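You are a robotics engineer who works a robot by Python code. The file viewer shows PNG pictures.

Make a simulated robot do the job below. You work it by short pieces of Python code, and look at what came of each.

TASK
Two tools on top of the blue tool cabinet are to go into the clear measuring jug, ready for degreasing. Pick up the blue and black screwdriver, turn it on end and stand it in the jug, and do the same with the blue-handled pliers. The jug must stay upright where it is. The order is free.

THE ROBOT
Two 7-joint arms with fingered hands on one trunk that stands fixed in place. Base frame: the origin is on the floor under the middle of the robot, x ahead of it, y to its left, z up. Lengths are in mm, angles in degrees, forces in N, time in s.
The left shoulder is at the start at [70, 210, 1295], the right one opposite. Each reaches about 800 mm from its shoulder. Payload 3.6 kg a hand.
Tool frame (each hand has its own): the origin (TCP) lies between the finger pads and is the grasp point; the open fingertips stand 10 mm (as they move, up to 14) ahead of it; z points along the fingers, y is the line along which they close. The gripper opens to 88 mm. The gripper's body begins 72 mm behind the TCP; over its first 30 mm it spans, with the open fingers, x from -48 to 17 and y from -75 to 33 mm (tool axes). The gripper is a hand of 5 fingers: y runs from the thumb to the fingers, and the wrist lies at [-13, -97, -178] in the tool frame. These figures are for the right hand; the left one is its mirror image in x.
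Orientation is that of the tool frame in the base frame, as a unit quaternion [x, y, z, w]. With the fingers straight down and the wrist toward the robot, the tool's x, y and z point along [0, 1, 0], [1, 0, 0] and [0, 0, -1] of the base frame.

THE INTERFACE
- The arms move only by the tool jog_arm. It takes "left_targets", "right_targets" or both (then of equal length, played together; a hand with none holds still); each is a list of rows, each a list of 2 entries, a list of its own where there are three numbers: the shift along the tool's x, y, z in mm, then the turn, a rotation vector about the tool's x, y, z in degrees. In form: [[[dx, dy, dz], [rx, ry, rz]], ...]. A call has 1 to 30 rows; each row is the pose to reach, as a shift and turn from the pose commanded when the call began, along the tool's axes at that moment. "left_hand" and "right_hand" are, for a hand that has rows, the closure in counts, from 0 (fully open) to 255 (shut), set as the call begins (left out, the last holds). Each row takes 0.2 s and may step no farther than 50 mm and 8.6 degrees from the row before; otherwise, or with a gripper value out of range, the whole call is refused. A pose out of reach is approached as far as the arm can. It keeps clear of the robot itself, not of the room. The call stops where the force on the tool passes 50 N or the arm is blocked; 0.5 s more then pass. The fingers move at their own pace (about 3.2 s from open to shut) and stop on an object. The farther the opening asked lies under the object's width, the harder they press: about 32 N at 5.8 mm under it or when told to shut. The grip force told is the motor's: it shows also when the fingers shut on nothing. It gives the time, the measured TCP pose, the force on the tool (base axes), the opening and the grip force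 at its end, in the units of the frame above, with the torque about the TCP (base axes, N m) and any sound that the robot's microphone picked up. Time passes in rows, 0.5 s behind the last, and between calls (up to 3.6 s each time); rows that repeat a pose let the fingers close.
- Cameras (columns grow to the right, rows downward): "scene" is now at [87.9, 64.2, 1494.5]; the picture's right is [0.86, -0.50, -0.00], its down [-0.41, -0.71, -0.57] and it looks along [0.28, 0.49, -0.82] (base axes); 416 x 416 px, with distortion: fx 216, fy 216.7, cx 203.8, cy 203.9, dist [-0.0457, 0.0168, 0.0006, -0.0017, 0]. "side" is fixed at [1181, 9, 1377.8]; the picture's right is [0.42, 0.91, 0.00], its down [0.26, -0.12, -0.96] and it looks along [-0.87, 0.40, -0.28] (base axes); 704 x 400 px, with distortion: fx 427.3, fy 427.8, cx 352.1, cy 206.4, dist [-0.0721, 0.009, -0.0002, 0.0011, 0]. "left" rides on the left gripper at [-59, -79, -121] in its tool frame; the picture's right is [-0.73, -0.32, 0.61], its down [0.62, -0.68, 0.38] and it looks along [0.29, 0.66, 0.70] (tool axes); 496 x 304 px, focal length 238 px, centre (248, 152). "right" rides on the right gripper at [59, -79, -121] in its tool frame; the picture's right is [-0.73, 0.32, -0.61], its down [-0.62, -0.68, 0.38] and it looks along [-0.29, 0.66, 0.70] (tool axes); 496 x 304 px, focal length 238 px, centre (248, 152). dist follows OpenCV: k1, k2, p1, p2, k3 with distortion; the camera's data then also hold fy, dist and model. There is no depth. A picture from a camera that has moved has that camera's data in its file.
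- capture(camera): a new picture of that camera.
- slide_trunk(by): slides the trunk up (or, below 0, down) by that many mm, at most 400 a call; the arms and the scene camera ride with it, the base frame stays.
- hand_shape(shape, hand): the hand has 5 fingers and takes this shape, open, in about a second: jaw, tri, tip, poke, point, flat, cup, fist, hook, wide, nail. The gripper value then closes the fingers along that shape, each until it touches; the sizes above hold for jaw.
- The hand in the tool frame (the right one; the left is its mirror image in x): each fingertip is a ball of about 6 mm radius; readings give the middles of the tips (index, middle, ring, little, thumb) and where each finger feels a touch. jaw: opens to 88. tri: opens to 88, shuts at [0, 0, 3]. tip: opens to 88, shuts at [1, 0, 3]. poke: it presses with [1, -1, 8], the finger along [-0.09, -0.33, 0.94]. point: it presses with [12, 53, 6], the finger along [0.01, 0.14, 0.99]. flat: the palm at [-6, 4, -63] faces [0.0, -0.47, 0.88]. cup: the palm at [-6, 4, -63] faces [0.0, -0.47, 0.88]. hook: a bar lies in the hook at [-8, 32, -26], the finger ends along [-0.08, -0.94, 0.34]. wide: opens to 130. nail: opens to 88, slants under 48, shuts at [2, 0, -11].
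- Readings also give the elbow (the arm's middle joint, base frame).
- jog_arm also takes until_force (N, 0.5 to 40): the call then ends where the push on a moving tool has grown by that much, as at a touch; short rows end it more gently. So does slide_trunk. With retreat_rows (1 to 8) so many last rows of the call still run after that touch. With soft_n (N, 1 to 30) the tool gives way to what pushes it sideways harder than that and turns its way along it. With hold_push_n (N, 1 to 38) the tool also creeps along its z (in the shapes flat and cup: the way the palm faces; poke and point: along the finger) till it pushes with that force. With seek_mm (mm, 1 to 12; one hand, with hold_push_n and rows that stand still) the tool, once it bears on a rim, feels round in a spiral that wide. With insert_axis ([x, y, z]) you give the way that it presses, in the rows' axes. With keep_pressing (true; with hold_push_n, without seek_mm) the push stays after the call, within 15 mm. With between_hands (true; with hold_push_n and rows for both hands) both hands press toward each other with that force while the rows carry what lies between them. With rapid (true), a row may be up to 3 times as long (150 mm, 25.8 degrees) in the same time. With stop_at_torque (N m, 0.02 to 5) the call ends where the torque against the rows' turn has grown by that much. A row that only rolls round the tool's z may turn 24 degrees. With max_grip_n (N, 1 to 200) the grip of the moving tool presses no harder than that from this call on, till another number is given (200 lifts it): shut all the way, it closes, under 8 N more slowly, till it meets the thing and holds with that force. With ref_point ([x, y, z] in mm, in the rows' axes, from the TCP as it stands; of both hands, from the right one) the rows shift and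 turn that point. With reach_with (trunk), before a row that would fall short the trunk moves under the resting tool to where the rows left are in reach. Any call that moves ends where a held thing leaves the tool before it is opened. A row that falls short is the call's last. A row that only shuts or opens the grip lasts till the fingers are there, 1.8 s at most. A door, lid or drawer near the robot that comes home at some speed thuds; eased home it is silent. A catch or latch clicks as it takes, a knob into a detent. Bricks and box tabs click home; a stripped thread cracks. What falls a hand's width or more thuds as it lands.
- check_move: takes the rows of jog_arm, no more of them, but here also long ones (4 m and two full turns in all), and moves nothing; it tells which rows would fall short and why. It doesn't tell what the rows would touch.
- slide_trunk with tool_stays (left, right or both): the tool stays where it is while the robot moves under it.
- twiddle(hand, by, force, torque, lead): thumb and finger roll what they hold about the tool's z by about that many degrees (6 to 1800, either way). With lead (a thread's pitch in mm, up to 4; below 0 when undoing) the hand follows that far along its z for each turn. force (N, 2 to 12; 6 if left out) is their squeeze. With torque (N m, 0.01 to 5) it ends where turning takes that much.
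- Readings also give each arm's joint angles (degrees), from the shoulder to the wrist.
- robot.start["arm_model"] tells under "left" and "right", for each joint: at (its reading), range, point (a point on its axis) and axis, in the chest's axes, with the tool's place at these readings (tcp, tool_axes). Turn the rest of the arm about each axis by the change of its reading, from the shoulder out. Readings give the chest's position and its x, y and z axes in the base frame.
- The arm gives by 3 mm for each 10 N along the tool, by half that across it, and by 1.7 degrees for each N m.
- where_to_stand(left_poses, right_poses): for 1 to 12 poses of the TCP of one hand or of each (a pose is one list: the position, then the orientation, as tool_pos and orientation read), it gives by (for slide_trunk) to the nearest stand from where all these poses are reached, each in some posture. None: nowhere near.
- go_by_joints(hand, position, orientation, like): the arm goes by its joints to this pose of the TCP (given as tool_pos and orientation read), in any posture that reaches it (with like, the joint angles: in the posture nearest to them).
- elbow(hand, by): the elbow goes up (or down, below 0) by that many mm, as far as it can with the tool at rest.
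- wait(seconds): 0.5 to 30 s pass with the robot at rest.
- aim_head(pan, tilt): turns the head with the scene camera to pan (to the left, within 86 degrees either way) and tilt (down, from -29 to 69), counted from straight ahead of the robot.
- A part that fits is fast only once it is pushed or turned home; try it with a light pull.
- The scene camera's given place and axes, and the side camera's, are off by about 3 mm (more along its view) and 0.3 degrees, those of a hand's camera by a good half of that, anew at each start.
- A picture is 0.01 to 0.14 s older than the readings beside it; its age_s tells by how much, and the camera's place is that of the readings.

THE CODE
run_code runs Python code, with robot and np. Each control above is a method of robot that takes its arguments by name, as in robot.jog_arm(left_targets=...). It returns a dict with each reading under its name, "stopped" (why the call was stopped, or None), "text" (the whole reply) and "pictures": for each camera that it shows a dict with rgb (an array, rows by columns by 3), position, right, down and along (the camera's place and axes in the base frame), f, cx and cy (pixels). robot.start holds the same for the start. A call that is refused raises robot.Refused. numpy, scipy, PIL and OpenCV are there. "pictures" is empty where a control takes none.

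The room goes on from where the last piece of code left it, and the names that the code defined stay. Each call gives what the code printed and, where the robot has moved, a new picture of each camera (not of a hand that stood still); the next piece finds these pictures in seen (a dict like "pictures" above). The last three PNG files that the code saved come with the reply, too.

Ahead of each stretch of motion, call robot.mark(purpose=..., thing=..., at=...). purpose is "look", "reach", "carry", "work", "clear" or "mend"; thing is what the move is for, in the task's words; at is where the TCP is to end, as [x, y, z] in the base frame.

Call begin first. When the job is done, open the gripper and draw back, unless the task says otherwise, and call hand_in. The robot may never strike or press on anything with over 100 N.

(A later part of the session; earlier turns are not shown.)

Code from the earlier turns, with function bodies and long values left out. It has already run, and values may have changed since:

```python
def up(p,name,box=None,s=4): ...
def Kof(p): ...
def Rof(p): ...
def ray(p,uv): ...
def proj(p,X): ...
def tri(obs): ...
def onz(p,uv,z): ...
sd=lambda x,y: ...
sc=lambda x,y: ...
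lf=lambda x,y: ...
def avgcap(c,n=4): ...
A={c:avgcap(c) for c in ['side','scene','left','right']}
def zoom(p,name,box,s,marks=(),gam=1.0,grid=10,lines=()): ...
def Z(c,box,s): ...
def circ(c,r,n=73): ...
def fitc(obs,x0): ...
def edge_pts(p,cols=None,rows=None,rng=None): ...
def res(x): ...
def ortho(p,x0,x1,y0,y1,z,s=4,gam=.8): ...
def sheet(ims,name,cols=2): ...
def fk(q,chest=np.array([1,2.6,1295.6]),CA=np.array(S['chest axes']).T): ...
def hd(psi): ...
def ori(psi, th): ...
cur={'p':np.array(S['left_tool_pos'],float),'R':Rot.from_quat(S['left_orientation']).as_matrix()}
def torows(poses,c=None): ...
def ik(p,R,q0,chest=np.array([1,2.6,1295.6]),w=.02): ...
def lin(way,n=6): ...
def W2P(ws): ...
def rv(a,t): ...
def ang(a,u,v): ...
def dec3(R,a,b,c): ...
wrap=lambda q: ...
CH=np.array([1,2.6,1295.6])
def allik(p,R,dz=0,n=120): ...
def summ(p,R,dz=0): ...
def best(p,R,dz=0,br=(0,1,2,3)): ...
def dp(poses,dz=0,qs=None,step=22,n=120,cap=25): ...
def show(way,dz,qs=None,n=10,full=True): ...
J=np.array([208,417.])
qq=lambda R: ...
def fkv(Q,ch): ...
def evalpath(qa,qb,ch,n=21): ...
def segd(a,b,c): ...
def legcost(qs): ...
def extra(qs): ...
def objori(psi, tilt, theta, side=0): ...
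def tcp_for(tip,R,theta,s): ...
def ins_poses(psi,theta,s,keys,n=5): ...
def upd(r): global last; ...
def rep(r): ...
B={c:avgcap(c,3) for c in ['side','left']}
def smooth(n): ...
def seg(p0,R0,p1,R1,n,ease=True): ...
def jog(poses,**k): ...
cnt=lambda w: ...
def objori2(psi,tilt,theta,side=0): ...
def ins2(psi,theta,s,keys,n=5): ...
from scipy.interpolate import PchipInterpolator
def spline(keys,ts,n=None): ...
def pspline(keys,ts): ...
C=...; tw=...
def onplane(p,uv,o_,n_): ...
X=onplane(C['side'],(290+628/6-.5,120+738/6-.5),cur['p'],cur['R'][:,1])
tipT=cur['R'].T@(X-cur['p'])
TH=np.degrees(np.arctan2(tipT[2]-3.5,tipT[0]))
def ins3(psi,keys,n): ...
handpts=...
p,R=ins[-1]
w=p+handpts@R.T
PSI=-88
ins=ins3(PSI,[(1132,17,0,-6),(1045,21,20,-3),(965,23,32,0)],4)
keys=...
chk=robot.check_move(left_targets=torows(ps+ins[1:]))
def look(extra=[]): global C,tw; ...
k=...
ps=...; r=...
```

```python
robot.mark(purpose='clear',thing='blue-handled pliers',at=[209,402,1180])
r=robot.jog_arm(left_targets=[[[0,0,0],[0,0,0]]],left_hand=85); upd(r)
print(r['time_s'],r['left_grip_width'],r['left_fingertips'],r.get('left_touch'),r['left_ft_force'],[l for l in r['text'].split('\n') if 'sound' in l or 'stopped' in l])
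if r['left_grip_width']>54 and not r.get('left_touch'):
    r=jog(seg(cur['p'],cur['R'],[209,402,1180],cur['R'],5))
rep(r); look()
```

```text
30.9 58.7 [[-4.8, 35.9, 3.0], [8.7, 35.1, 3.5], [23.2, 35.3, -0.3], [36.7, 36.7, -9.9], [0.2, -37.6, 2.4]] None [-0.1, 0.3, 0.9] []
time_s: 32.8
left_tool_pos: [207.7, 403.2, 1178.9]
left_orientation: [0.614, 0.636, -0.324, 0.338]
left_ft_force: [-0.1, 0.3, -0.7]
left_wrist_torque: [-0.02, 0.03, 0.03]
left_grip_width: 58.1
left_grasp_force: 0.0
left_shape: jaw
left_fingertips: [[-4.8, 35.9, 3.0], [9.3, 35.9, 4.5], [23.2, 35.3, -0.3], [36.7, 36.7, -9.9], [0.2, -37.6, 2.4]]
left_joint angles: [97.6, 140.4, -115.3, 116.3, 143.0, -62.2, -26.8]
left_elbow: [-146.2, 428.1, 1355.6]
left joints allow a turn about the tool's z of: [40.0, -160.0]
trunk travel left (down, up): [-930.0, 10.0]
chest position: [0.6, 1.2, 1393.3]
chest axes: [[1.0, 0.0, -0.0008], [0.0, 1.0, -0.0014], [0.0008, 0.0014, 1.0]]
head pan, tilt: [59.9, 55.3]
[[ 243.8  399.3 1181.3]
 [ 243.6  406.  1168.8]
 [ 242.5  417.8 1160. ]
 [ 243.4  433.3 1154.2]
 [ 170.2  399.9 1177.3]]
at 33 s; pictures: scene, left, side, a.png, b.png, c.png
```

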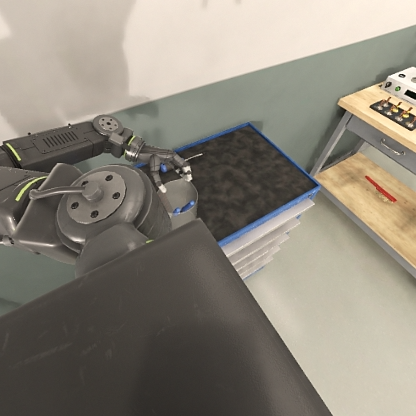

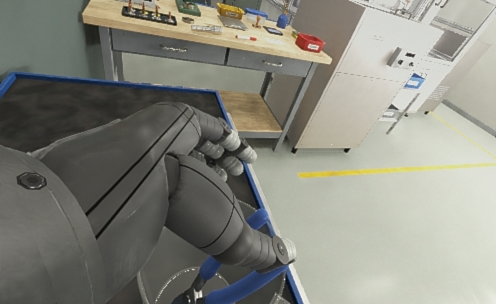

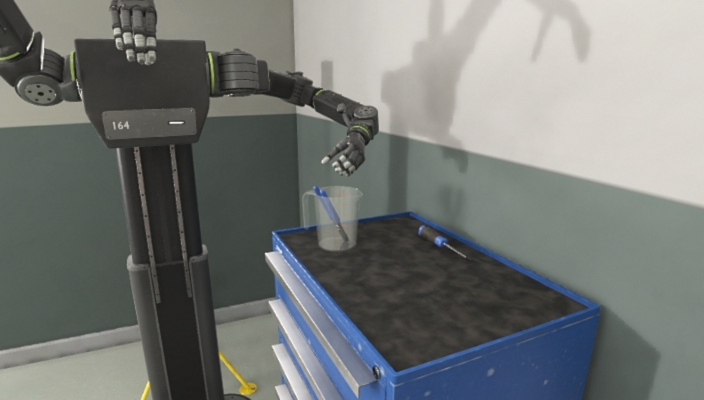

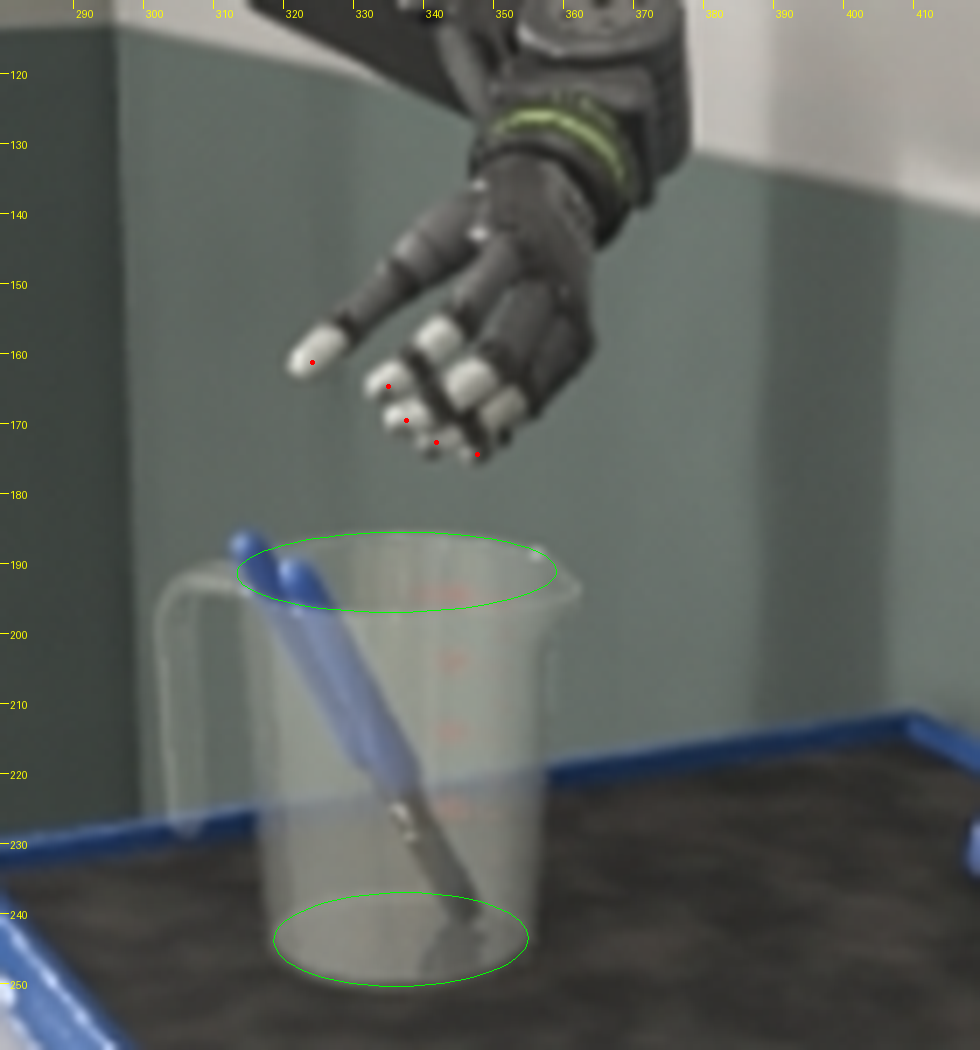

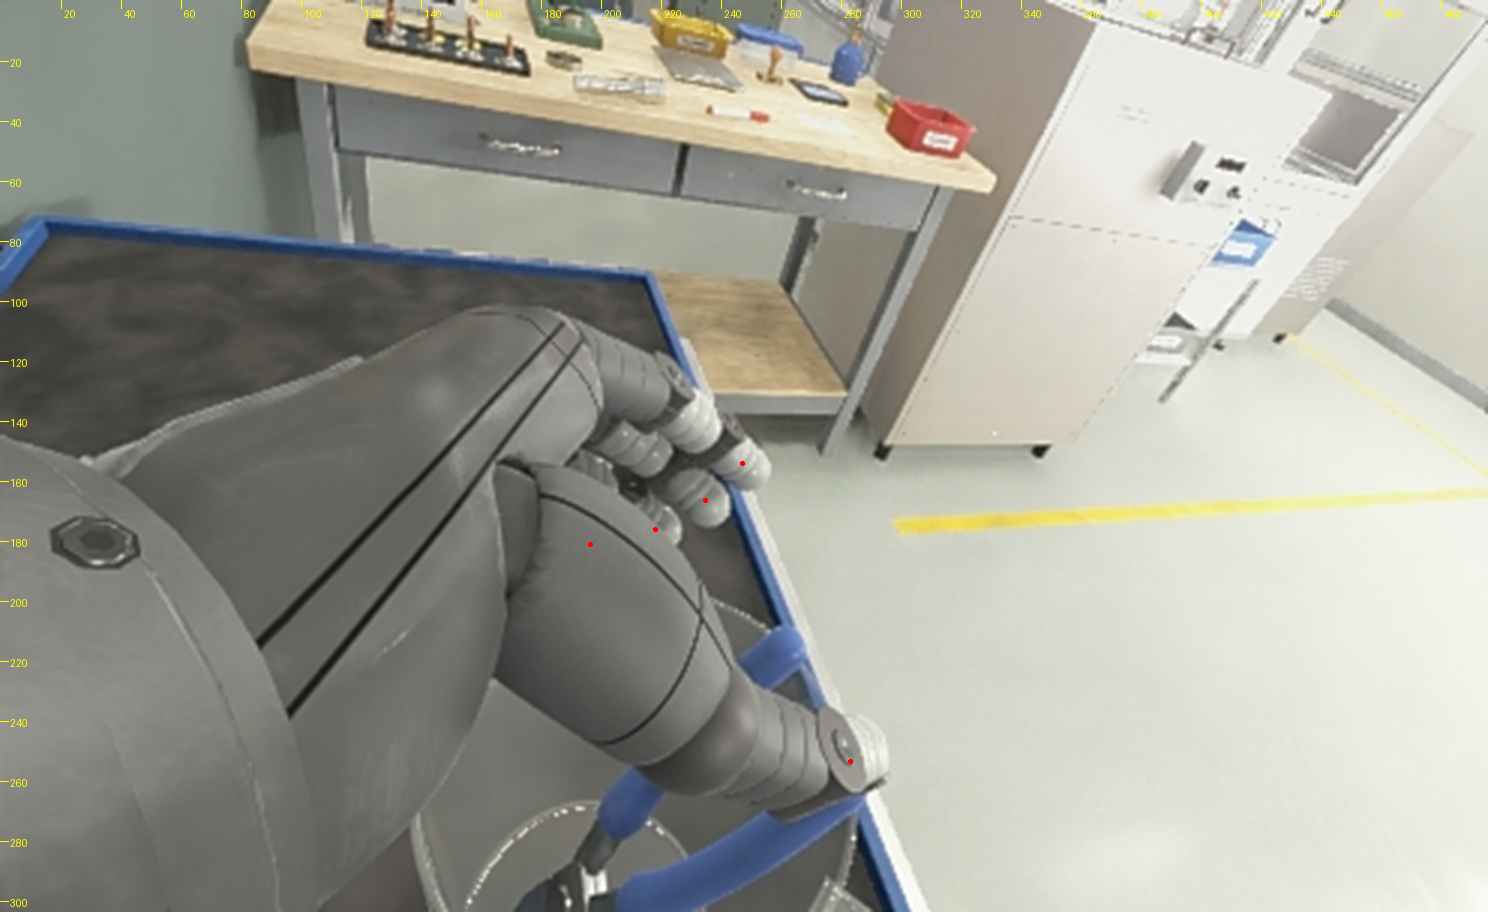

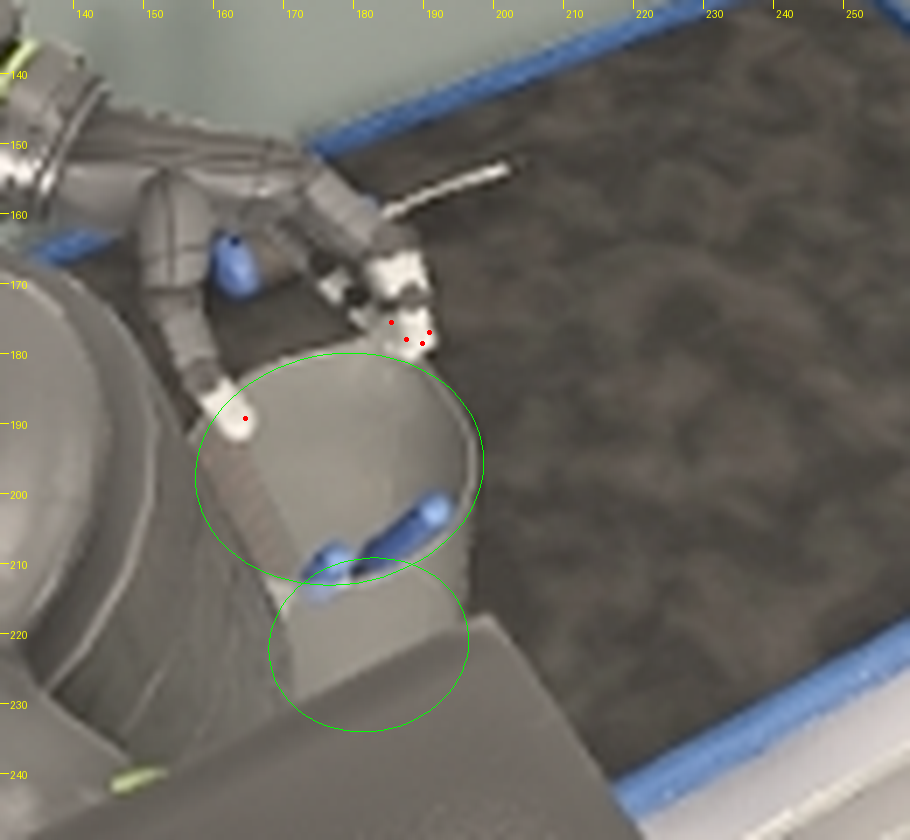

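```python
zs=lambda x,y:(A['side'],(400+x/14-.5,205+y/14-.5)); zc=lambda x,y:(A['scene'],(135+x/10-.5+1.0,120+y/10-.5+.3)); zb=lambda x,y:(B['left'],(100+x/4-.5-.5,50+y/4-.5+.7))
print('collar',tri([zs(607,535),zc(480,208),zb(243,170)]))
print('bright end',tri([zs(922,730),zc(672,142),zb(400,121)]))
print('tip',tri([zs(998,770),zb(432,109)]))
print('cap',tri([zs(325,362),zc(250,281),zb(95,218)]))
chz=np.array(last['chest position']); DZ=chz[2]-CH[2]
qn=np.array(last['left_joint angles'])
def jugclear(pts):
    # least distance of the arm's axes from the jug's rim, handle and the pliers' ends
    K=np.vstack([circ([*J,1106],60,24),[[130,354,1106],[262,461,1106],[188,371,1125],[230,372,1125]]])
    return min(min(segd(pts[1],pts[3],k).min(),segd(pts[3],pts[5],k).min()) for k in K)
for p in ([272,660,980],[268,652,1050]):
    sw,q,mg,el=allik(p,ori(2,25),DZ,36); print(p)
    for b in range(4):
        for k in np.where((mg[b]>0)&(sw<10)&(sw>-150))[0]:
            print('  ',b,sw[k],q[b,k].round(),mg[b,k].round(),el[k].round(),'jug',round(jugclear(fkv(q[b,k][None],chz)[2])),np.round(evalpath(qn,q[b,k],chz)))
```

```text
collar (array([345.7, 657.3, 973. ]), [array([0.2, 0.4]), array([0.1, 0.2]), array([-0.8, -0.5])])
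bright end (array([430. , 661.8, 966.3]), [array([-0.1,  0.2]), array([0. , 0.3]), array([-0.2, -1. ])])
tip (array([442.9, 667.9, 962. ]), [array([-0.2,  0.4]), array([-0.2, -0.6])])
cap (array([254.3, 656.3, 977.8]), [array([0.2, 0.2]), array([0.1, 0.5]), array([-0.7, -0.8])])
[272, 660, 980]
   0 -140.0 [-22.  23.  50.  94.  15. -55.  63.] 26.0 [ -17.  352. 1134.] jug 61 [348. 881. 172. 659. 980.]
   0 -130.0 [-28.  28.  45.  94.  16. -53.  72.] 28.0 [ -36.  374. 1154.] jug 71 [323. 830. 164. 659. 980.]
   0 -120.0 [-34.  33.  41.  94.  17. -51.  81.] 30.0 [ -49.  396. 1177.] jug 78 [299. 782. 157. 659. 980.]
   0 -110.0 [-39.  39.  37.  94.  17. -48.  91.] 27.0 [ -58.  417. 1203.] jug 83 [274. 738. 151. 659. 980.]
   0 -100.0 [-45.  45.  34.  94.  18. -46. 100.] 21.0 [ -60.  438. 1231.] jug 86 [249. 697. 146. 659. 980.]
   0 -90.0 [-51.  51.  31.  94.  17. -44. 110.] 15.0 [ -56.  458. 1259.] jug 89 [224. 658. 143. 659. 978.]
   0 -80.0 [-57.  57.  29.  94.  16. -42. 121.] 9.0 [ -47.  476. 1287.] jug 89 [198. 624. 141. 659. 974.]
   0 -70.0 [-64.  63.  28.  94.  14. -40. 132.] 2.0 [ -32.  491. 1315.] jug 89 [173. 594. 140. 659. 972.]
   0 -20.0 [ 152.   80.  135.   94.   -3.  -36. -166.] 6.0 [ 102.  517. 1412.] jug 89 [ 695. 2542.  418.  659.  927.]
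   1 -130.0 [ -28.   28.   45.   94. -164.   53. -108.] 0.0 [ -36.  374. 1154.] jug 71 [ 450. 1404.  391.  659.  980.]
   1 -120.0 [ -34.   33.   41.   94. -163.   51.  -99.] 1.0 [ -49.  396. 1177.] jug 78 [ 431. 1360.  382.  659.  980.]
   1 -110.0 [ -39.   39.   37.   94. -163.   48.  -89.] 1.0 [ -58.  417. 1203.] jug 83 [ 412. 1319.  375.  659.  980.]
   1 -100.0 [ -45.   45.   34.   94. -163.   46.  -80.] 1.0 [ -60.  438. 1231.] jug 86 [ 392. 1281.  368.  659.  980.]
   1 -90.0 [ -51.   51.   31.   94. -163.   44.  -70.] 1.0 [ -56.  458. 1259.] jug 89 [ 370. 1246.  363.  659.  980.]
   2 -120.0 [ 146.  147. -139.   94.   17.  -51.   81.] 0.0 [ -49.  396. 1177.] jug 78 [ 48. 352. 102. 659. 979.]
   2 -110.0 [ 141.  141. -143.   94.   17.  -48.   91.] 4.0 [ -58.  417. 1203.] jug 83 [ 56. 359. 105. 659. 976.]
   2 -100.0 [ 135.  135. -146.   94.   18.  -46.  100.] 1.0 [ -60.  438. 1231.] jug 87 [ 65. 367. 109. 659. 974.]
   2 -50.0 [  96.  104. -147.   94.    9.  -37.  156.] 0.0 [  11.  512. 1364.] jug 89 [ 89. 400. 131. 659. 971.]
   2 -40.0 [  72.   99. -131.   94.    5.  -36.  168.] 4.0 [  39.  518. 1384.] jug 89 [ 84. 404. 137. 661. 980.]
   2 -20.0 [ -28.  100.  -45.   94.   -3.  -36. -166.] 6.0 [ 102.  517. 1412.] jug 89 [188. 631. 308. 735. 980.]
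   2 -10.0 [ -49.  105.  -32.   94.   -6.  -36. -153.] 17.0 [ 136.  511. 1419.] jug 89 [223. 706. 310. 749. 980.]
   2 0.0 [ -60.  112.  -28.   94.  -10.  -37. -141.] 6.0 [ 169.  501. 1422.] jug 89 [259. 784. 313. 765. 980.]
   3 -120.0 [ 146.  147. -139.   94. -163.   51.  -99.] 0.0 [ -49.  396. 1177.] jug 78 [184. 767. 356. 710. 980.]
   3 -110.0 [ 141.  141. -143.   94. -163.   48.  -89.] 1.0 [ -58.  417. 1203.] jug 83 [168. 752. 353. 702. 980.]
   3 -100.0 [ 135.  135. -146.   94. -163.   46.  -80.] 1.0 [ -60.  438. 1231.] jug 86 [153. 739. 351. 695. 980.]
[268, 652, 1050]
   0 -140.0 [-25.  25.  54. 106.  18. -67.  64.] 14.0 [ -29.  363. 1144.] jug 98 [ 323.  815.  178.  651. 1050.]
   0 -130.0 [-32.  30.  51. 106.  21. -64.  72.] 17.0 [ -51.  383. 1168.] jug 110 [ 301.  771.  170.  651. 1050.]
   0 -120.0 [-39.  35.  49. 106.  22. -61.  81.] 20.0 [ -67.  404. 1196.] jug 119 [ 281.  731.  163.  651. 1050.]
   0 -110.0 [-47.  40.  47. 106.  24. -58.  89.] 19.0 [ -78.  425. 1227.] jug 124 [ 262.  695.  157.  651. 1048.]
   0 -100.0 [-54.  45.  46. 106.  25. -55.  98.] 12.0 [ -82.  444. 1260.] jug 126 [ 243.  664.  152.  651. 1041.]
   0 -90.0 [-63.  51.  46. 106.  25. -51. 107.] 3.0 [ -79.  462. 1295.] jug 126 [ 226.  638.  149.  651. 1030.]
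   0 -10.0 [ 157.   65.  124.  106.   -4.  -35. -154.] 13.0 [ 126.  499. 1488.] jug 126 [ 692. 2452.  425.  661. 1009.]
   0 0.0 [ 144.   60.  130.  106.  -10.  -36. -140.] 17.0 [ 163.  488. 1491.] jug 126 [ 697. 2419.  416.  683. 1029.]
   1 -140.0 [ -25.   25.   54.  106. -162.   67. -116.] 2.0 [ -29.  363. 1144.] jug 98 [ 456. 1442.  410.  651. 1050.]
   1 -130.0 [ -32.   30.   51.  106. -159.   64. -108.] 5.0 [ -51.  383. 1168.] jug 110 [ 439. 1393.  400.  651. 1050.]
   1 -120.0 [ -39.   35.   49.  106. -158.   61.  -99.] 6.0 [ -67.  404. 1196.] jug 119 [ 421. 1347.  390.  651. 1050.]
   1 -110.0 [ -47.   40.   47.  106. -156.   58.  -91.] 8.0 [ -78.  425. 1227.] jug 124 [ 402. 1305.  381.  651. 1050.]
   1 -100.0 [ -54.   45.   46.  106. -155.   55.  -82.] 9.0 [ -82.  444. 1260.] jug 126 [ 383. 1267.  374.  651. 1049.]
   1 -90.0 [ -63.   51.   46.  106. -155.   51.  -72.] 3.0 [ -79.  462. 1295.] jug 126 [ 364. 1234.  368.  651. 1040.]
   2 -120.0 [ 141.  145. -131.  106.   22.  -61.   81.] 2.0 [ -67.  404. 1196.] jug 119 [  60.  321.  104.  651. 1037.]
   2 -110.0 [ 133.  140. -133.  106.   24.  -58.   89.] 7.0 [ -78.  425. 1227.] jug 124 [  66.  327.  107.  651. 1033.]
   2 -100.0 [ 126.  135. -134.  106.   25.  -55.   98.] 12.0 [ -82.  444. 1260.] jug 126 [  71.  333.  110.  651. 1030.]
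   2 -90.0 [ 117.  129. -134.  106.   25.  -51.  107.] 13.0 [ -79.  462. 1295.] jug 126 [  75.  338.  113.  651. 1028.]
   2 -80.0 [ 108.  124. -133.  106.   24.  -48.  117.] 14.0 [ -70.  478. 1329.] jug 126 [  78.  342.  117.  651. 1028.]
   2 -70.0 [  96.  119. -129.  106.   23.  -45.  128.] 18.0 [ -55.  491. 1362.] jug 126 [  80.  345.  120.  651. 1029.]
   2 -60.0 [  82.  114. -123.  106.   20.  -42.  139.] 24.0 [ -35.  501. 1393.] jug 126 [  80.  348.  125.  651. 1035.]
   2 -50.0 [  64.  110. -112.  106.   17.  -39.  151.] 21.0 [  -9.  508. 1421.] jug 126 [  80.  353.  129.  651. 1046.]
   2 -40.0 [ 41. 109. -97. 106.  13. -37. 164.] 8.0 [  21.  511. 1445.] jug 126 [  84.  368.  135.  657. 1050.]
   2 -20.0 [  -5.  111.  -65.  106.    1.  -35. -169.] 3.0 [  90.  507. 1479.] jug 126 [ 162.  567.  306.  718. 1050.]
   2 -10.0 [ -23.  115.  -56.  106.   -4.  -35. -154.] 18.0 [ 126.  499. 1488.] jug 126 [ 195.  642.  308.  735. 1050.]
   2 0.0 [ -36.  120.  -50.  106.  -10.  -36. -140.] 27.0 [ 163.  488. 1491.] jug 126 [ 231.  724.  311.  751. 1050.]
   3 -120.0 [ 141.  145. -131.  106. -158.   61.  -99.] 2.0 [ -67.  404. 1196.] jug 119 [ 179.  784.  360.  684. 1050.]
   3 -110.0 [ 133.  140. -133.  106. -156.   58.  -91.] 7.0 [ -78.  425. 1227.] jug 124 [ 165.  766.  357.  679. 1050.]
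   3 -100.0 [ 126.  135. -134.  106. -155.   55.  -82.] 9.0 [ -82.  444. 1260.] jug 126 [ 152.  749.  354.  674. 1050.]
   3 -90.0 [ 117.  129. -134.  106. -155.   51.  -72.] 9.0 [ -79.  462. 1295.] jug 126 [ 141.  733.  351.  671. 1047.]
   3 -80.0 [ 108.  124. -133.  106. -156.   48.  -63.] 8.0 [ -70.  478. 1329.] jug 126 [ 130.  717.  349.  670. 1044.]
   3 -70.0 [  96.  119. -129.  106. -157.   45.  -52.] 7.0 [ -55.  491. 1362.] jug 126 [ 120.  704.  347.  671. 1043.]
   3 -60.0 [  82.  114. -123.  106. -160.   42.  -41.] 4.0 [ -35.  501. 1393.] jug 126 [ 115.  694.  345.  676. 1043.]
   3 -50.0 [  64.  110. -112.  106. -163.   39.  -29.] 1.0 [  -9.  508. 1421.] jug 126 [ 115.  690.  345.  685. 1044.]
at 33 s; pictures: none, as the robot has not moved
```

```python
THS=25; SS=172
def sdpose(tip,top,psi,theta=None,s=None):
    # the screwdriver runs from tip through top; the hand's y lies as near as it can to heading psi+90
    theta=THS if theta is None else theta; s=SS if s is None else s
    tip=np.array(tip,float); a=tip-np.array(top,float); a/=np.linalg.norm(a)
    y=hd(psi+90); y=y-a*(a@y); y/=np.linalg.norm(y); n=np.cross(y,a); t=np.radians(theta)
    z=n*np.cos(t)+a*np.sin(t); R=np.array([np.cross(y,z),y,z]).T
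    return tip-a*s,R
print(sdpose([182,443,963],[226,448,1106],175), ori(175,-48))
for dz in (DZ,50):
  for psi in (165,175,185):
    for dx,dy in ((40,10),(60,15),(80,20)):
        K=[(200,438,1135,dx,dy),(188,442,1045,(dx+44)/2-5,(dy+5)/2),(182,443,963,44,5)]
        ps=[sdpose(k[:3],k[:3]+[k[3],k[4],143],psi) for k in [np.array(K[0],float)]+lin(K,4)]
        d=dp(ps,dz); print(round(dz),psi,dx,dy,None if d is None else (round(d[0]),round(min(x[1] for x in d[1])),d[1][0][0].round(),d[1][-1][0].round()))
th0=np.degrees(np.arccos(-cur['R'][2,2])); print(th0)
ws=spline([[*cur['p'],-88,th0],[225,470,1172,-66,42],[255,590,1120,-22,24],[268,650,1045,0,20],[270,656,1025,2,20]],[0,5,12,17,19])
ps=W2P(ws)
print(robot.check_move(left_targets=torows(ps+W2P([[271,656,1000,2,20],[272,656,976,2,20]])))['text'])
d=dp([(cur['p'],cur['R'])]+ps+W2P([[271,656,1000,2,20],[272,656,978,2,20]]),DZ,qs=qn)
for x in d[1][::2]:
    pt=fkv(x[0][None],chz)[2]; print(x[0].round(),round(x[1]),x[2].round(),'wrist',pt[5][0].round(),round(jugclear(pt)))
```

```text
(array([ 232.6,  448.7, 1127.3]), array([[ 0.7, -0.1,  0.7],
       [-0. , -1. , -0.1],
       [ 0.7,  0.1, -0.7]])) [[ 0.7 -0.1  0.7]
 [-0.1 -1.  -0.1]
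 [ 0.7  0.  -0.7]]
98 165 40 10 (13, 4, array([ 50., 136., -79., 112.,  -0.,  77.,   9.]), array([  46.,  118., -102.,  106.,    1.,   63.,  -16.]))
98 165 60 15 (12, 5, array([ 43., 132., -74., 108.,   1.,  76.,  16.]), array([ 41., 118., -99., 106.,   4.,  63., -19.]))
98 165 80 20 (12, 5, array([ 36., 129., -68., 105.,   1.,  76.,  21.]), array([ 41., 118., -99., 106.,   4.,  63., -19.]))
98 175 40 10 (9, 8, array([ 71., 139., -83., 118., -15.,  69.,  29.]), array([  64.,  126., -111.,  112.,  -10.,   54.,   -4.]))
98 175 60 15 (5, 13, array([ 61., 134., -78., 115., -13.,  67.,  33.]), array([  76.,  129., -115.,  112.,  -20.,   56.,    5.]))
98 175 80 20 (5, 15, array([ 44., 132., -71., 111.,  -5.,  66.,  31.]), array([  72.,  128., -113.,  112.,  -16.,   55.,    2.]))
98 185 40 10 (34, 3, array([ 77., 144., -83., 124., -23.,  61.,  40.]), array([  68.,  131., -113.,  119.,  -12.,   43.,    1.]))
98 185 60 15 (12, 8, array([ 69., 138., -78., 121., -21.,  59.,  45.]), array([  72.,  132., -114.,  119.,  -16.,   44.,    5.]))
98 185 80 20 (8, 12, array([ 49., 135., -71., 117., -10.,  57.,  39.]), array([  75.,  133., -115.,  119.,  -20.,   44.,    8.]))
50 165 40 10 (45, 0, array([ 53., 139., -72., 110.,  -0.,  81.,  18.]), array([ 48., 125., -96., 110.,  -3.,  66.,  -8.]))
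50 165 60 15 (39, 1, array([ 46., 134., -68., 107.,   0.,  80.,  24.]), array([ 48., 125., -96., 110.,  -3.,  66.,  -8.]))
50 165 80 20 (36, 1, array([ 39., 131., -63., 104.,   0.,  80.,  30.]), array([ 48., 125., -96., 110.,  -3.,  66.,  -8.]))
50 175 40 10 (15, 7, array([ 75., 139., -74., 116., -16.,  74.,  40.]), array([  72.,  133., -105.,  116.,  -19.,   59.,   11.]))
50 175 60 15 (8, 9, array([ 60., 136., -69., 113., -10.,  72.,  39.]), array([  68.,  132., -104.,  116.,  -16.,   58.,    8.]))
50 175 80 20 (7, 10, array([ 44., 135., -64., 110.,  -4.,  71.,  36.]), array([  68.,  132., -104.,  116.,  -16.,   58.,    8.]))
50 185 40 10 (56, 2, array([ 98., 139., -76., 123., -35.,  73.,  64.]), array([  65.,  137., -104.,  123.,  -13.,   46.,    8.]))
50 185 60 15 (23, 5, array([ 80., 136., -72., 119., -29.,  68.,  61.]), array([  68.,  137., -105.,  123.,  -17.,   47.,   11.]))
50 185 80 20 (13, 8, array([ 64., 133., -66., 115., -23.,  66.,  59.]), array([  71.,  138., -105.,  123.,  -20.,   48.,   15.]))
55.81464553024726
every row is in reach
left fingertips at the last pose, as now bent (base frame): [[278.0, 691.0, 973.0], [265.0, 690.0, 967.0], [251.0, 690.0, 966.0], [235.0, 690.0, 971.0], [276.0, 618.0, 973.0]]
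[  86.  136. -114.  116.  154.  -57.  -36.] 10 [-134.  443. 1396.] wrist [ 105.  552. 1268.] 196
[  81.  138. -111.  117.  155.  -49.  -37.] 9 [-139.  437. 1415.] wrist [  94.  553. 1282.] 212
[  80.  140. -109.  119.  151.  -40.  -31.] 7 [-146.  429. 1422.] wrist [  86.  549. 1292.] 222
[  82.  142. -108.  121.  136.  -31.  -16.] 5 [-154.  422. 1415.] wrist [  84.  543. 1299.] 225
[  88.  143. -109.  122.  101.  -26.   20.] 4 [-158.  419. 1392.] wrist [  93.  534. 1299.] 219
[  89.  139. -111.  123.   64.  -28.   62.] 8 [-144.  434. 1388.] wrist [ 115.  528. 1291.] 204
[  91.  133. -114.  120.   44.  -36.   87.] 14 [-122.  452. 1379.] wrist [ 141.  530. 1277.] 186
[  88.  125. -117.  115.   32.  -41.  108.] 22 [ -87.  477. 1386.] wrist [ 166.  538. 1253.] 162
[  87.  117. -122.  108.   27.  -45.  123.] 25 [ -48.  496. 1385.] wrist [ 189.  548. 1221.] 136
[  85.  111. -125.  103.   25.  -44.  133.] 22 [ -20.  506. 1385.] wrist [ 198.  554. 1197.] 120
[  82.  104. -131.   98.   19.  -41.  146.] 16 [  14.  514. 1383.] wrist [ 201.  555. 1163.] 97
at 33 s; pictures: scene, side
```

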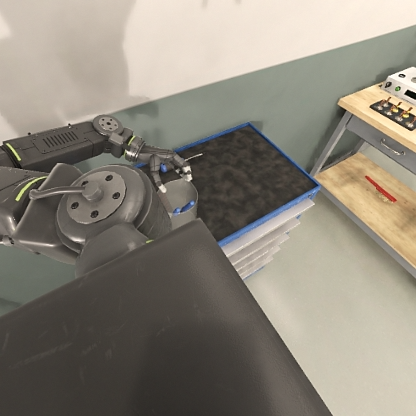

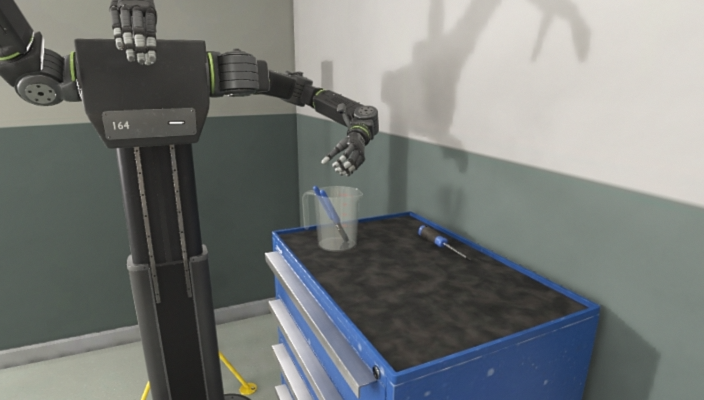

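```python
robot.mark(purpose='reach',thing='blue and black screwdriver',at=[272,656,977])
r=jog(ps,left_hand=72); rep(r)
C={c:avgcap(c,3) for c in ['side','left','scene']}
tw=cur['p']+np.array(last['left_fingertips'])@cur['R'].T; print(tw)
sheet([ortho(C['left'],210,470,600,720,977,s=5),ortho(C['left'],210,470,600,720,964,s=5)],'a.png',1)
zoom(C['side'],'b.png',(290,120,490,290),6,marks=[tw])
zoom(C['left'],'c.png',(0,0,496,304),3,marks=[tw],grid=20,gam=.7)
```

```text
time_s: 37.1
left_tool_pos: [272.9, 655.9, 1022.2]
left_orientation: [-0.017, 0.984, 0.0, 0.175]
left_ft_force: [0.0, 0.1, -0.3]
left_wrist_torque: [0.02, 0.06, 0.01]
left_grip_width: 61.8
left_grasp_force: 0.1
left_shape: jaw
left_fingertips: [[-5.3, 38.4, 3.1], [9.1, 37.0, 3.5], [23.0, 37.9, 0.0], [36.2, 39.0, -11.6], [0.5, -37.7, 1.9]]
left_joint angles: [-66.1, 133.0, -40.9, 101.7, 163.5, 36.5, 67.6]
left_elbow: [256.4, 449.4, 1454.1]
left joints allow a turn about the tool's z of: [120.0, 0.0]
trunk travel left (down, up): [-930.0, 10.0]
chest position: [3.6, 1.5, 1395.0]
chest axes: [[1.0, 0.0, -0.0022], [0.0, 1.0, -0.0017], [0.0022, 0.0017, 1.0]]
head pan, tilt: [59.9, 55.3]
[[ 277.7  694.5 1020.9]
 [ 264.3  692.6 1015.6]
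 [ 250.1  693.  1014. ]
 [ 233.6  693.6 1020.4]
 [ 274.3  618.2 1020.5]]
at 37 s; pictures: scene, left, side, a.png, b.png, c.png
```

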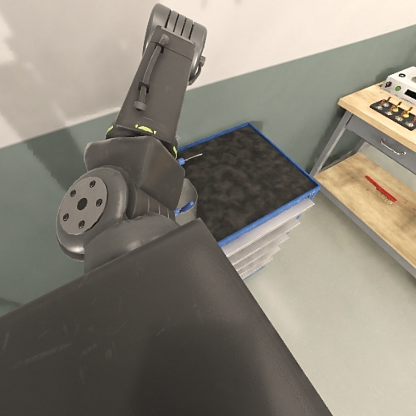

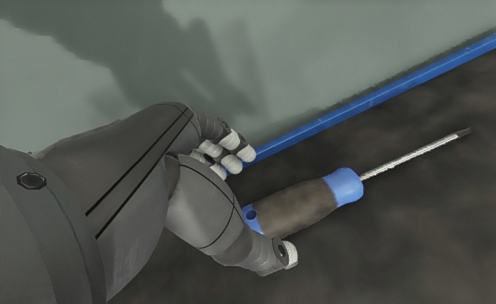

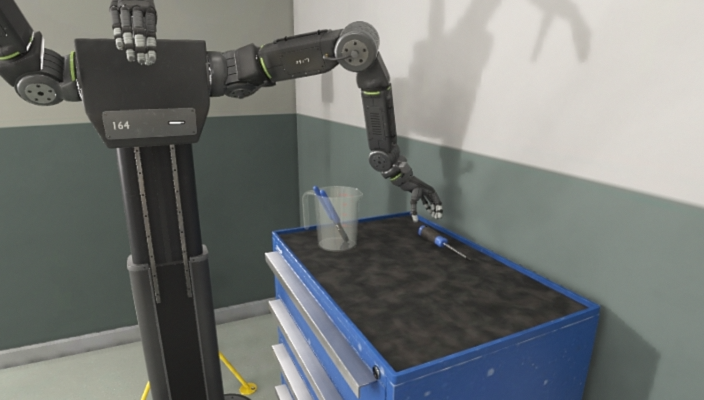

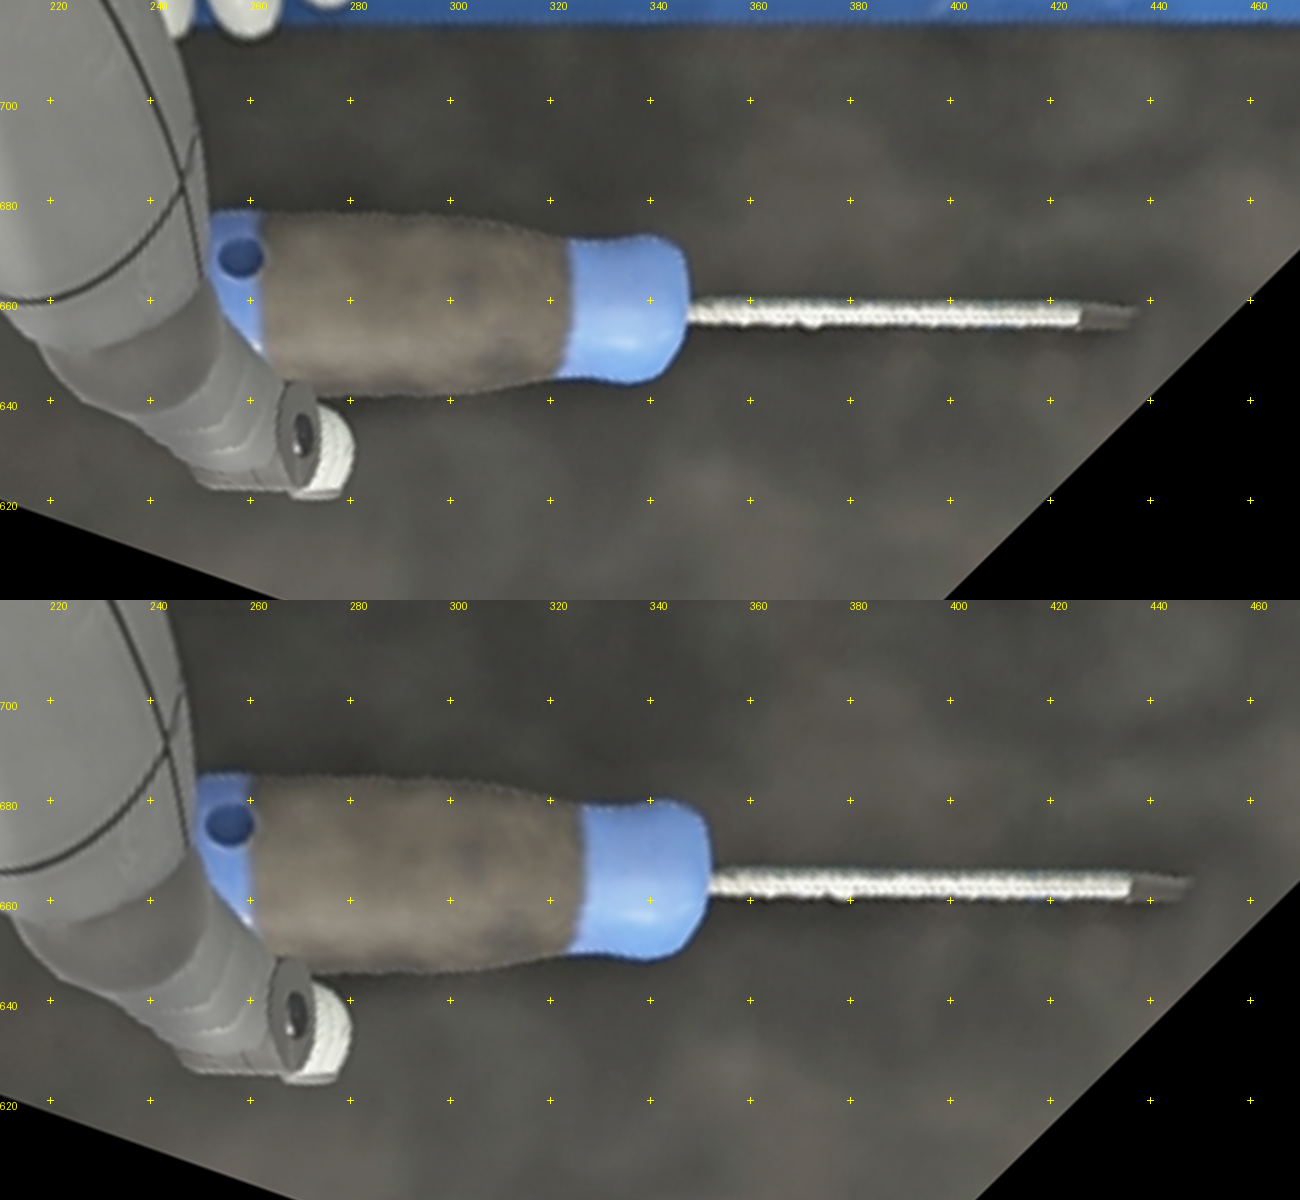

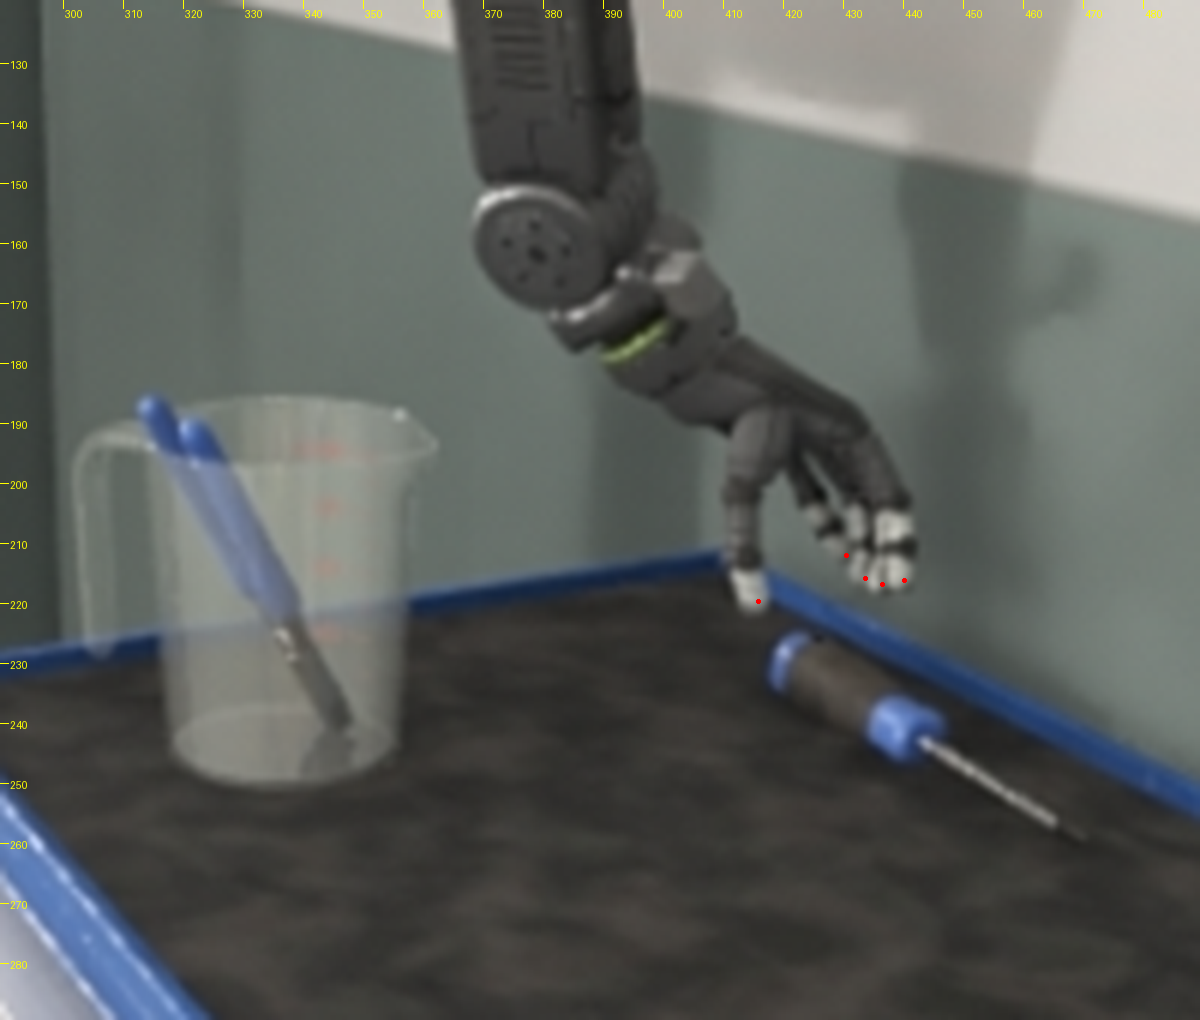

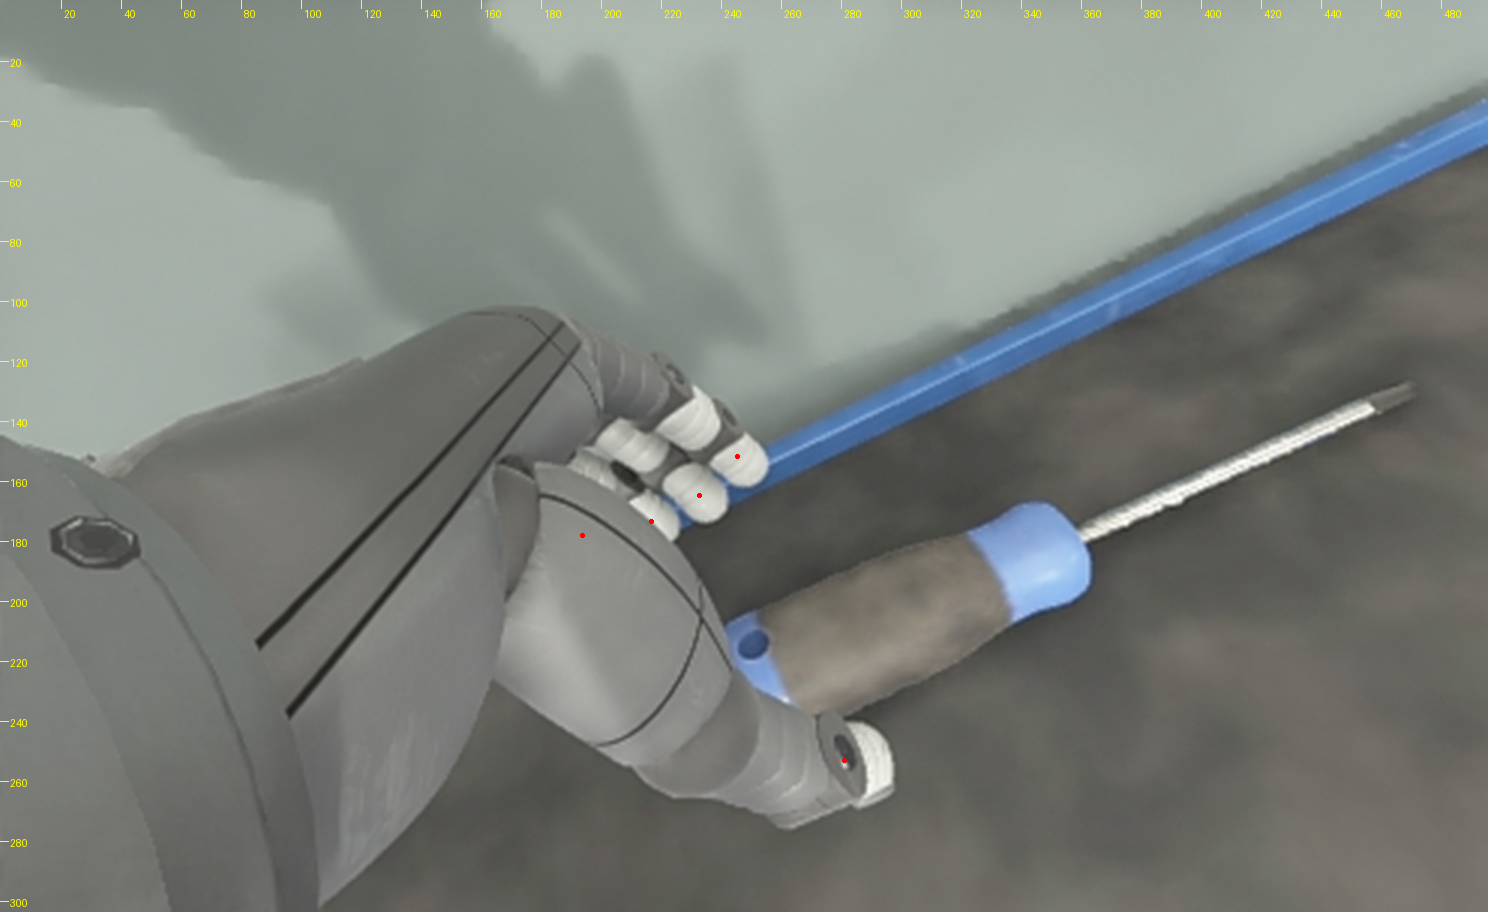

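```python
qn=np.array(last['left_joint angles']); chz=np.array(last['chest position']); DZ=chz[2]-CH[2]
for psi,th in ((2,20),(2,15),(2,25),(-2,20),(6,20)):
    ps=seg(cur['p'],cur['R'],[272,657.3,980],ori(psi,th),5)
    c=robot.check_move(left_targets=torows(ps)); print(psi,th,c['text'])
sw,q,mg,el=allik([272,657,980],ori(2,20),DZ,72)
for k in np.where((sw>-15)&(sw<45))[0]: print(sw[k],q[3,k].round(),q[1,k].round())
for dz in (70,50,30):
    sw,q,mg,el=allik([272,657,980],ori(2,20),dz,180); k=np.where(sw>5)[0]; k=k[mg[3,k].argmax()]; print(dz,sw[k],q[3,k],mg[3,k])
```

```text
2 20 left hand would fall short: row 2, 3, 4, 5 (row 2: joint 1, 5 at its end (1 is at the shoulder); short by 11.0 mm and 1.0 degrees; another posture of the arm reaches the last pose; with reach_with the robot looks for a place from which the rows are in reach)
left fingertips at the last pose, as now bent (base frame): [[275.0, 695.0, 980.0], [262.0, 693.0, 975.0], [248.0, 694.0, 974.0], [231.0, 694.0, 980.0], [273.0, 619.0, 979.0]]
2 15 left hand would fall short: row 2, 3, 4, 5 (row 2: joint 1, 5 at its end (1 is at the shoulder); short by 11.0 mm and 2.0 degrees; another posture of the arm reaches the last pose; with reach_with the robot looks for a place from which the rows are in reach)
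left fingertips at the last pose, as now bent (base frame): [[275.0, 695.0, 980.0], [261.0, 693.0, 975.0], [247.0, 694.0, 975.0], [231.0, 694.0, 984.0], [272.0, 619.0, 979.0]]
2 25 left hand would fall short: row 3, 4, 5 (row 3: joint 1, 5 at its end (1 is at the shoulder); short by 13.0 mm and 1.0 degrees; another posture of the arm reaches the last pose; with reach_with the robot looks for a place from which the rows are in reach)
left fingertips at the last pose, as now bent (base frame): [[275.0, 695.0, 981.0], [263.0, 693.0, 974.0], [248.0, 694.0, 972.0], [231.0, 694.0, 977.0], [273.0, 619.0, 979.0]]
-2 20 left hand would fall short: row 3, 4, 5 (row 3: joint 1, 5 at its end (1 is at the shoulder); short by 12.0 mm and 1.0 degrees; another posture of the arm reaches the last pose; with reach_with the robot looks for a place from which the rows are in reach)
left fingertips at the last pose, as now bent (base frame): [[277.0, 694.0, 980.0], [265.0, 694.0, 975.0], [250.0, 695.0, 974.0], [234.0, 697.0, 980.0], [270.0, 619.0, 979.0]]
6 20 left hand would fall short: row 2, 3, 4, 5 (row 2: joint 1, 5 at its end (1 is at the shoulder); short by 11.0 mm and 2.0 degrees; another posture of the arm reaches the last pose; with reach_with the robot looks for a place from which the rows are in reach)
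left fingertips at the last pose, as now bent (base frame): [[272.0, 695.0, 980.0], [260.0, 693.0, 975.0], [245.0, 692.0, 974.0], [229.0, 691.0, 980.0], [275.0, 619.0, 979.0]]
-10.0 [ -51.  107.  -29.   94. -177.   34.   18.] [ 129.   73.  151.   94. -177.   34.   18.]
-5.0 [ -56.  111.  -28.   94. -179.   34.   25.] [ 124.   69.  152.   94. -179.   34.   25.]
0.0 [-61. 114. -27.  94. 178.  34.  31.] [119.  66. 153.  94. 178.  34.  31.]
5.0 [-64. 117. -27.  94. 176.  34.  38.] [116.  63. 153.  94. 176.  34.  38.]
10.0 [-68. 120. -28.  94. 174.  35.  45.] [112.  60. 152.  94. 174.  35.  45.]
15.0 [-71. 123. -29.  94. 172.  35.  51.] [109.  57. 151.  94. 172.  35.  51.]
20.0 [-74. 126. -30.  94. 170.  36.  58.] [106.  54. 150.  94. 170.  36.  58.]
25.0 [-77. 130. -31.  94. 168.  36.  64.] [103.  50. 149.  94. 168.  36.  64.]
30.0 [-80. 133. -32.  94. 167.  37.  70.] [100.  47. 148.  94. 167.  37.  70.]
35.0 [-83. 136. -34.  94. 165.  38.  76.] [ 97.  44. 146.  94. 165.  38.  76.]
40.0 [-85. 139. -35.  94. 164.  39.  82.] [ 95.  41. 145.  94. 164.  39.  82.]
70 24.0 [-69.2 131.  -37.   98.9 166.4  35.9  64.2] -3.1831092633204037
50 26.0 [-66.1 133.8 -41.4 101.6 163.7  35.8  68.1] -0.08531140077150212
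30 28.0 [-63.5 136.7 -45.3 104.  160.7  35.7  72.3] 2.532134419000542
at 37 s; pictures: scene, side
```

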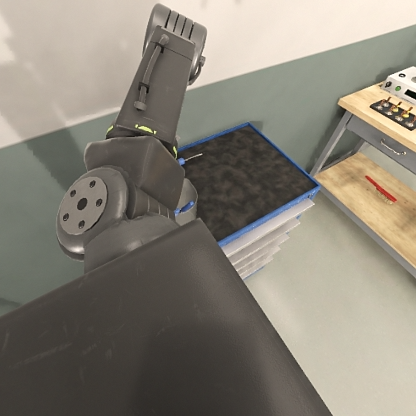

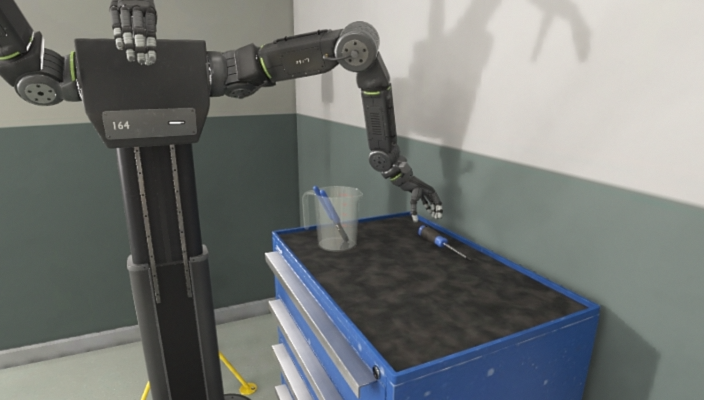

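```python
r=robot.slide_trunk(by=-42.5,until_force=4); upd(r); print(r['time_s'],r['left_tool_pos'],r['left_ft_force'],r.get('left_touch'),r['stopped'])
C={c:avgcap(c,2) for c in ['side','left']}
im=np.array(ortho(C['left'],300,380,610,705,975,s=1,gam=1)).astype(int); m=(im[...,2]-im[...,0]>60); ys,xs=np.nonzero(m); cb=(300+xs.mean(),705-ys.mean()); print('blue collar at',cb,m.sum())
if r['stopped'] is None and abs(cb[0]-336)<5 and abs(cb[1]-659)<5:
    r=jog(seg(cur['p'],cur['R'],cur['p']+[0,2.5,0],cur['R'],2)+[(cur['p']+[0,2.5,0],cur['R'])]*5,left_hand=255)
rep(r)
C={c:avgcap(c,3) for c in ['side','left']}
tw=cur['p']+np.array(last['left_fingertips'])@cur['R'].T; print(tw)
sheet([ortho(C['left'],210,470,600,720,976,s=5),ortho(C['left'],210,470,600,720,964,s=5)],'a.png',1)
zoom(C['side'],'b.png',(290,120,490,290),6,marks=[tw])
zoom(C['left'],'c.png',(0,0,496,304),3,marks=[tw],grid=20,gam=.7)
```

```text
40.5 [271.2, 655.7, 979.8] [-0.2, 0.2, 0.0] None None
blue collar at (np.float64(335.91930379746833), np.float64(658.0617088607595)) 632
time_s: 42.4
left_tool_pos: [270.5, 657.5, 980.3]
left_orientation: [-0.017, 0.985, 0.0, 0.174]
left_ft_force: [-0.5, -0.1, 0.7]
left_mean force: [0.14, 0.13, 0.36]
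left_wrist_torque: [-0.03, -0.01, -0.04]
left_grip_width: 23.8
left_grasp_force: 32.5
left_shape: jaw
left_fingertips: [[-5.4, 19.1, 3.1], [9.0, 13.7, 4.1], [22.5, 12.7, 0.2], [35.8, 13.5, -9.4], [-0.8, -22.0, 3.3]]
left_touch: [[-4.7, 14.8, 4.0], [7.9, 12.1, 6.1], [20.3, 9.7, 1.5], -, [0.0, -17.7, 2.8]]
left_joint angles: [-66.5, 132.7, -40.7, 101.1, 163.5, 36.2, 67.7]
left_elbow: [256.1, 449.6, 1411.6]
left joints allow a turn about the tool's z of: [120.0, 0.0]
trunk travel left (down, up): [-888.0, 52.0]
chest position: [2.3, 2.1, 1353.2]
chest axes: [[1.0, 0.0, -0.002], [0.0, 1.0, -0.0015], [0.002, 0.0015, 1.0]]
head pan, tilt: [59.9, 55.3]
[[276.  676.8 979.1]
 [263.  670.9 973.3]
 [249.  669.4 972.3]
 [233.2 669.7 976.8]
 [273.1 635.6 977.6]]
at 42 s; pictures: scene, right, left, side, a.png, b.png, c.png
```

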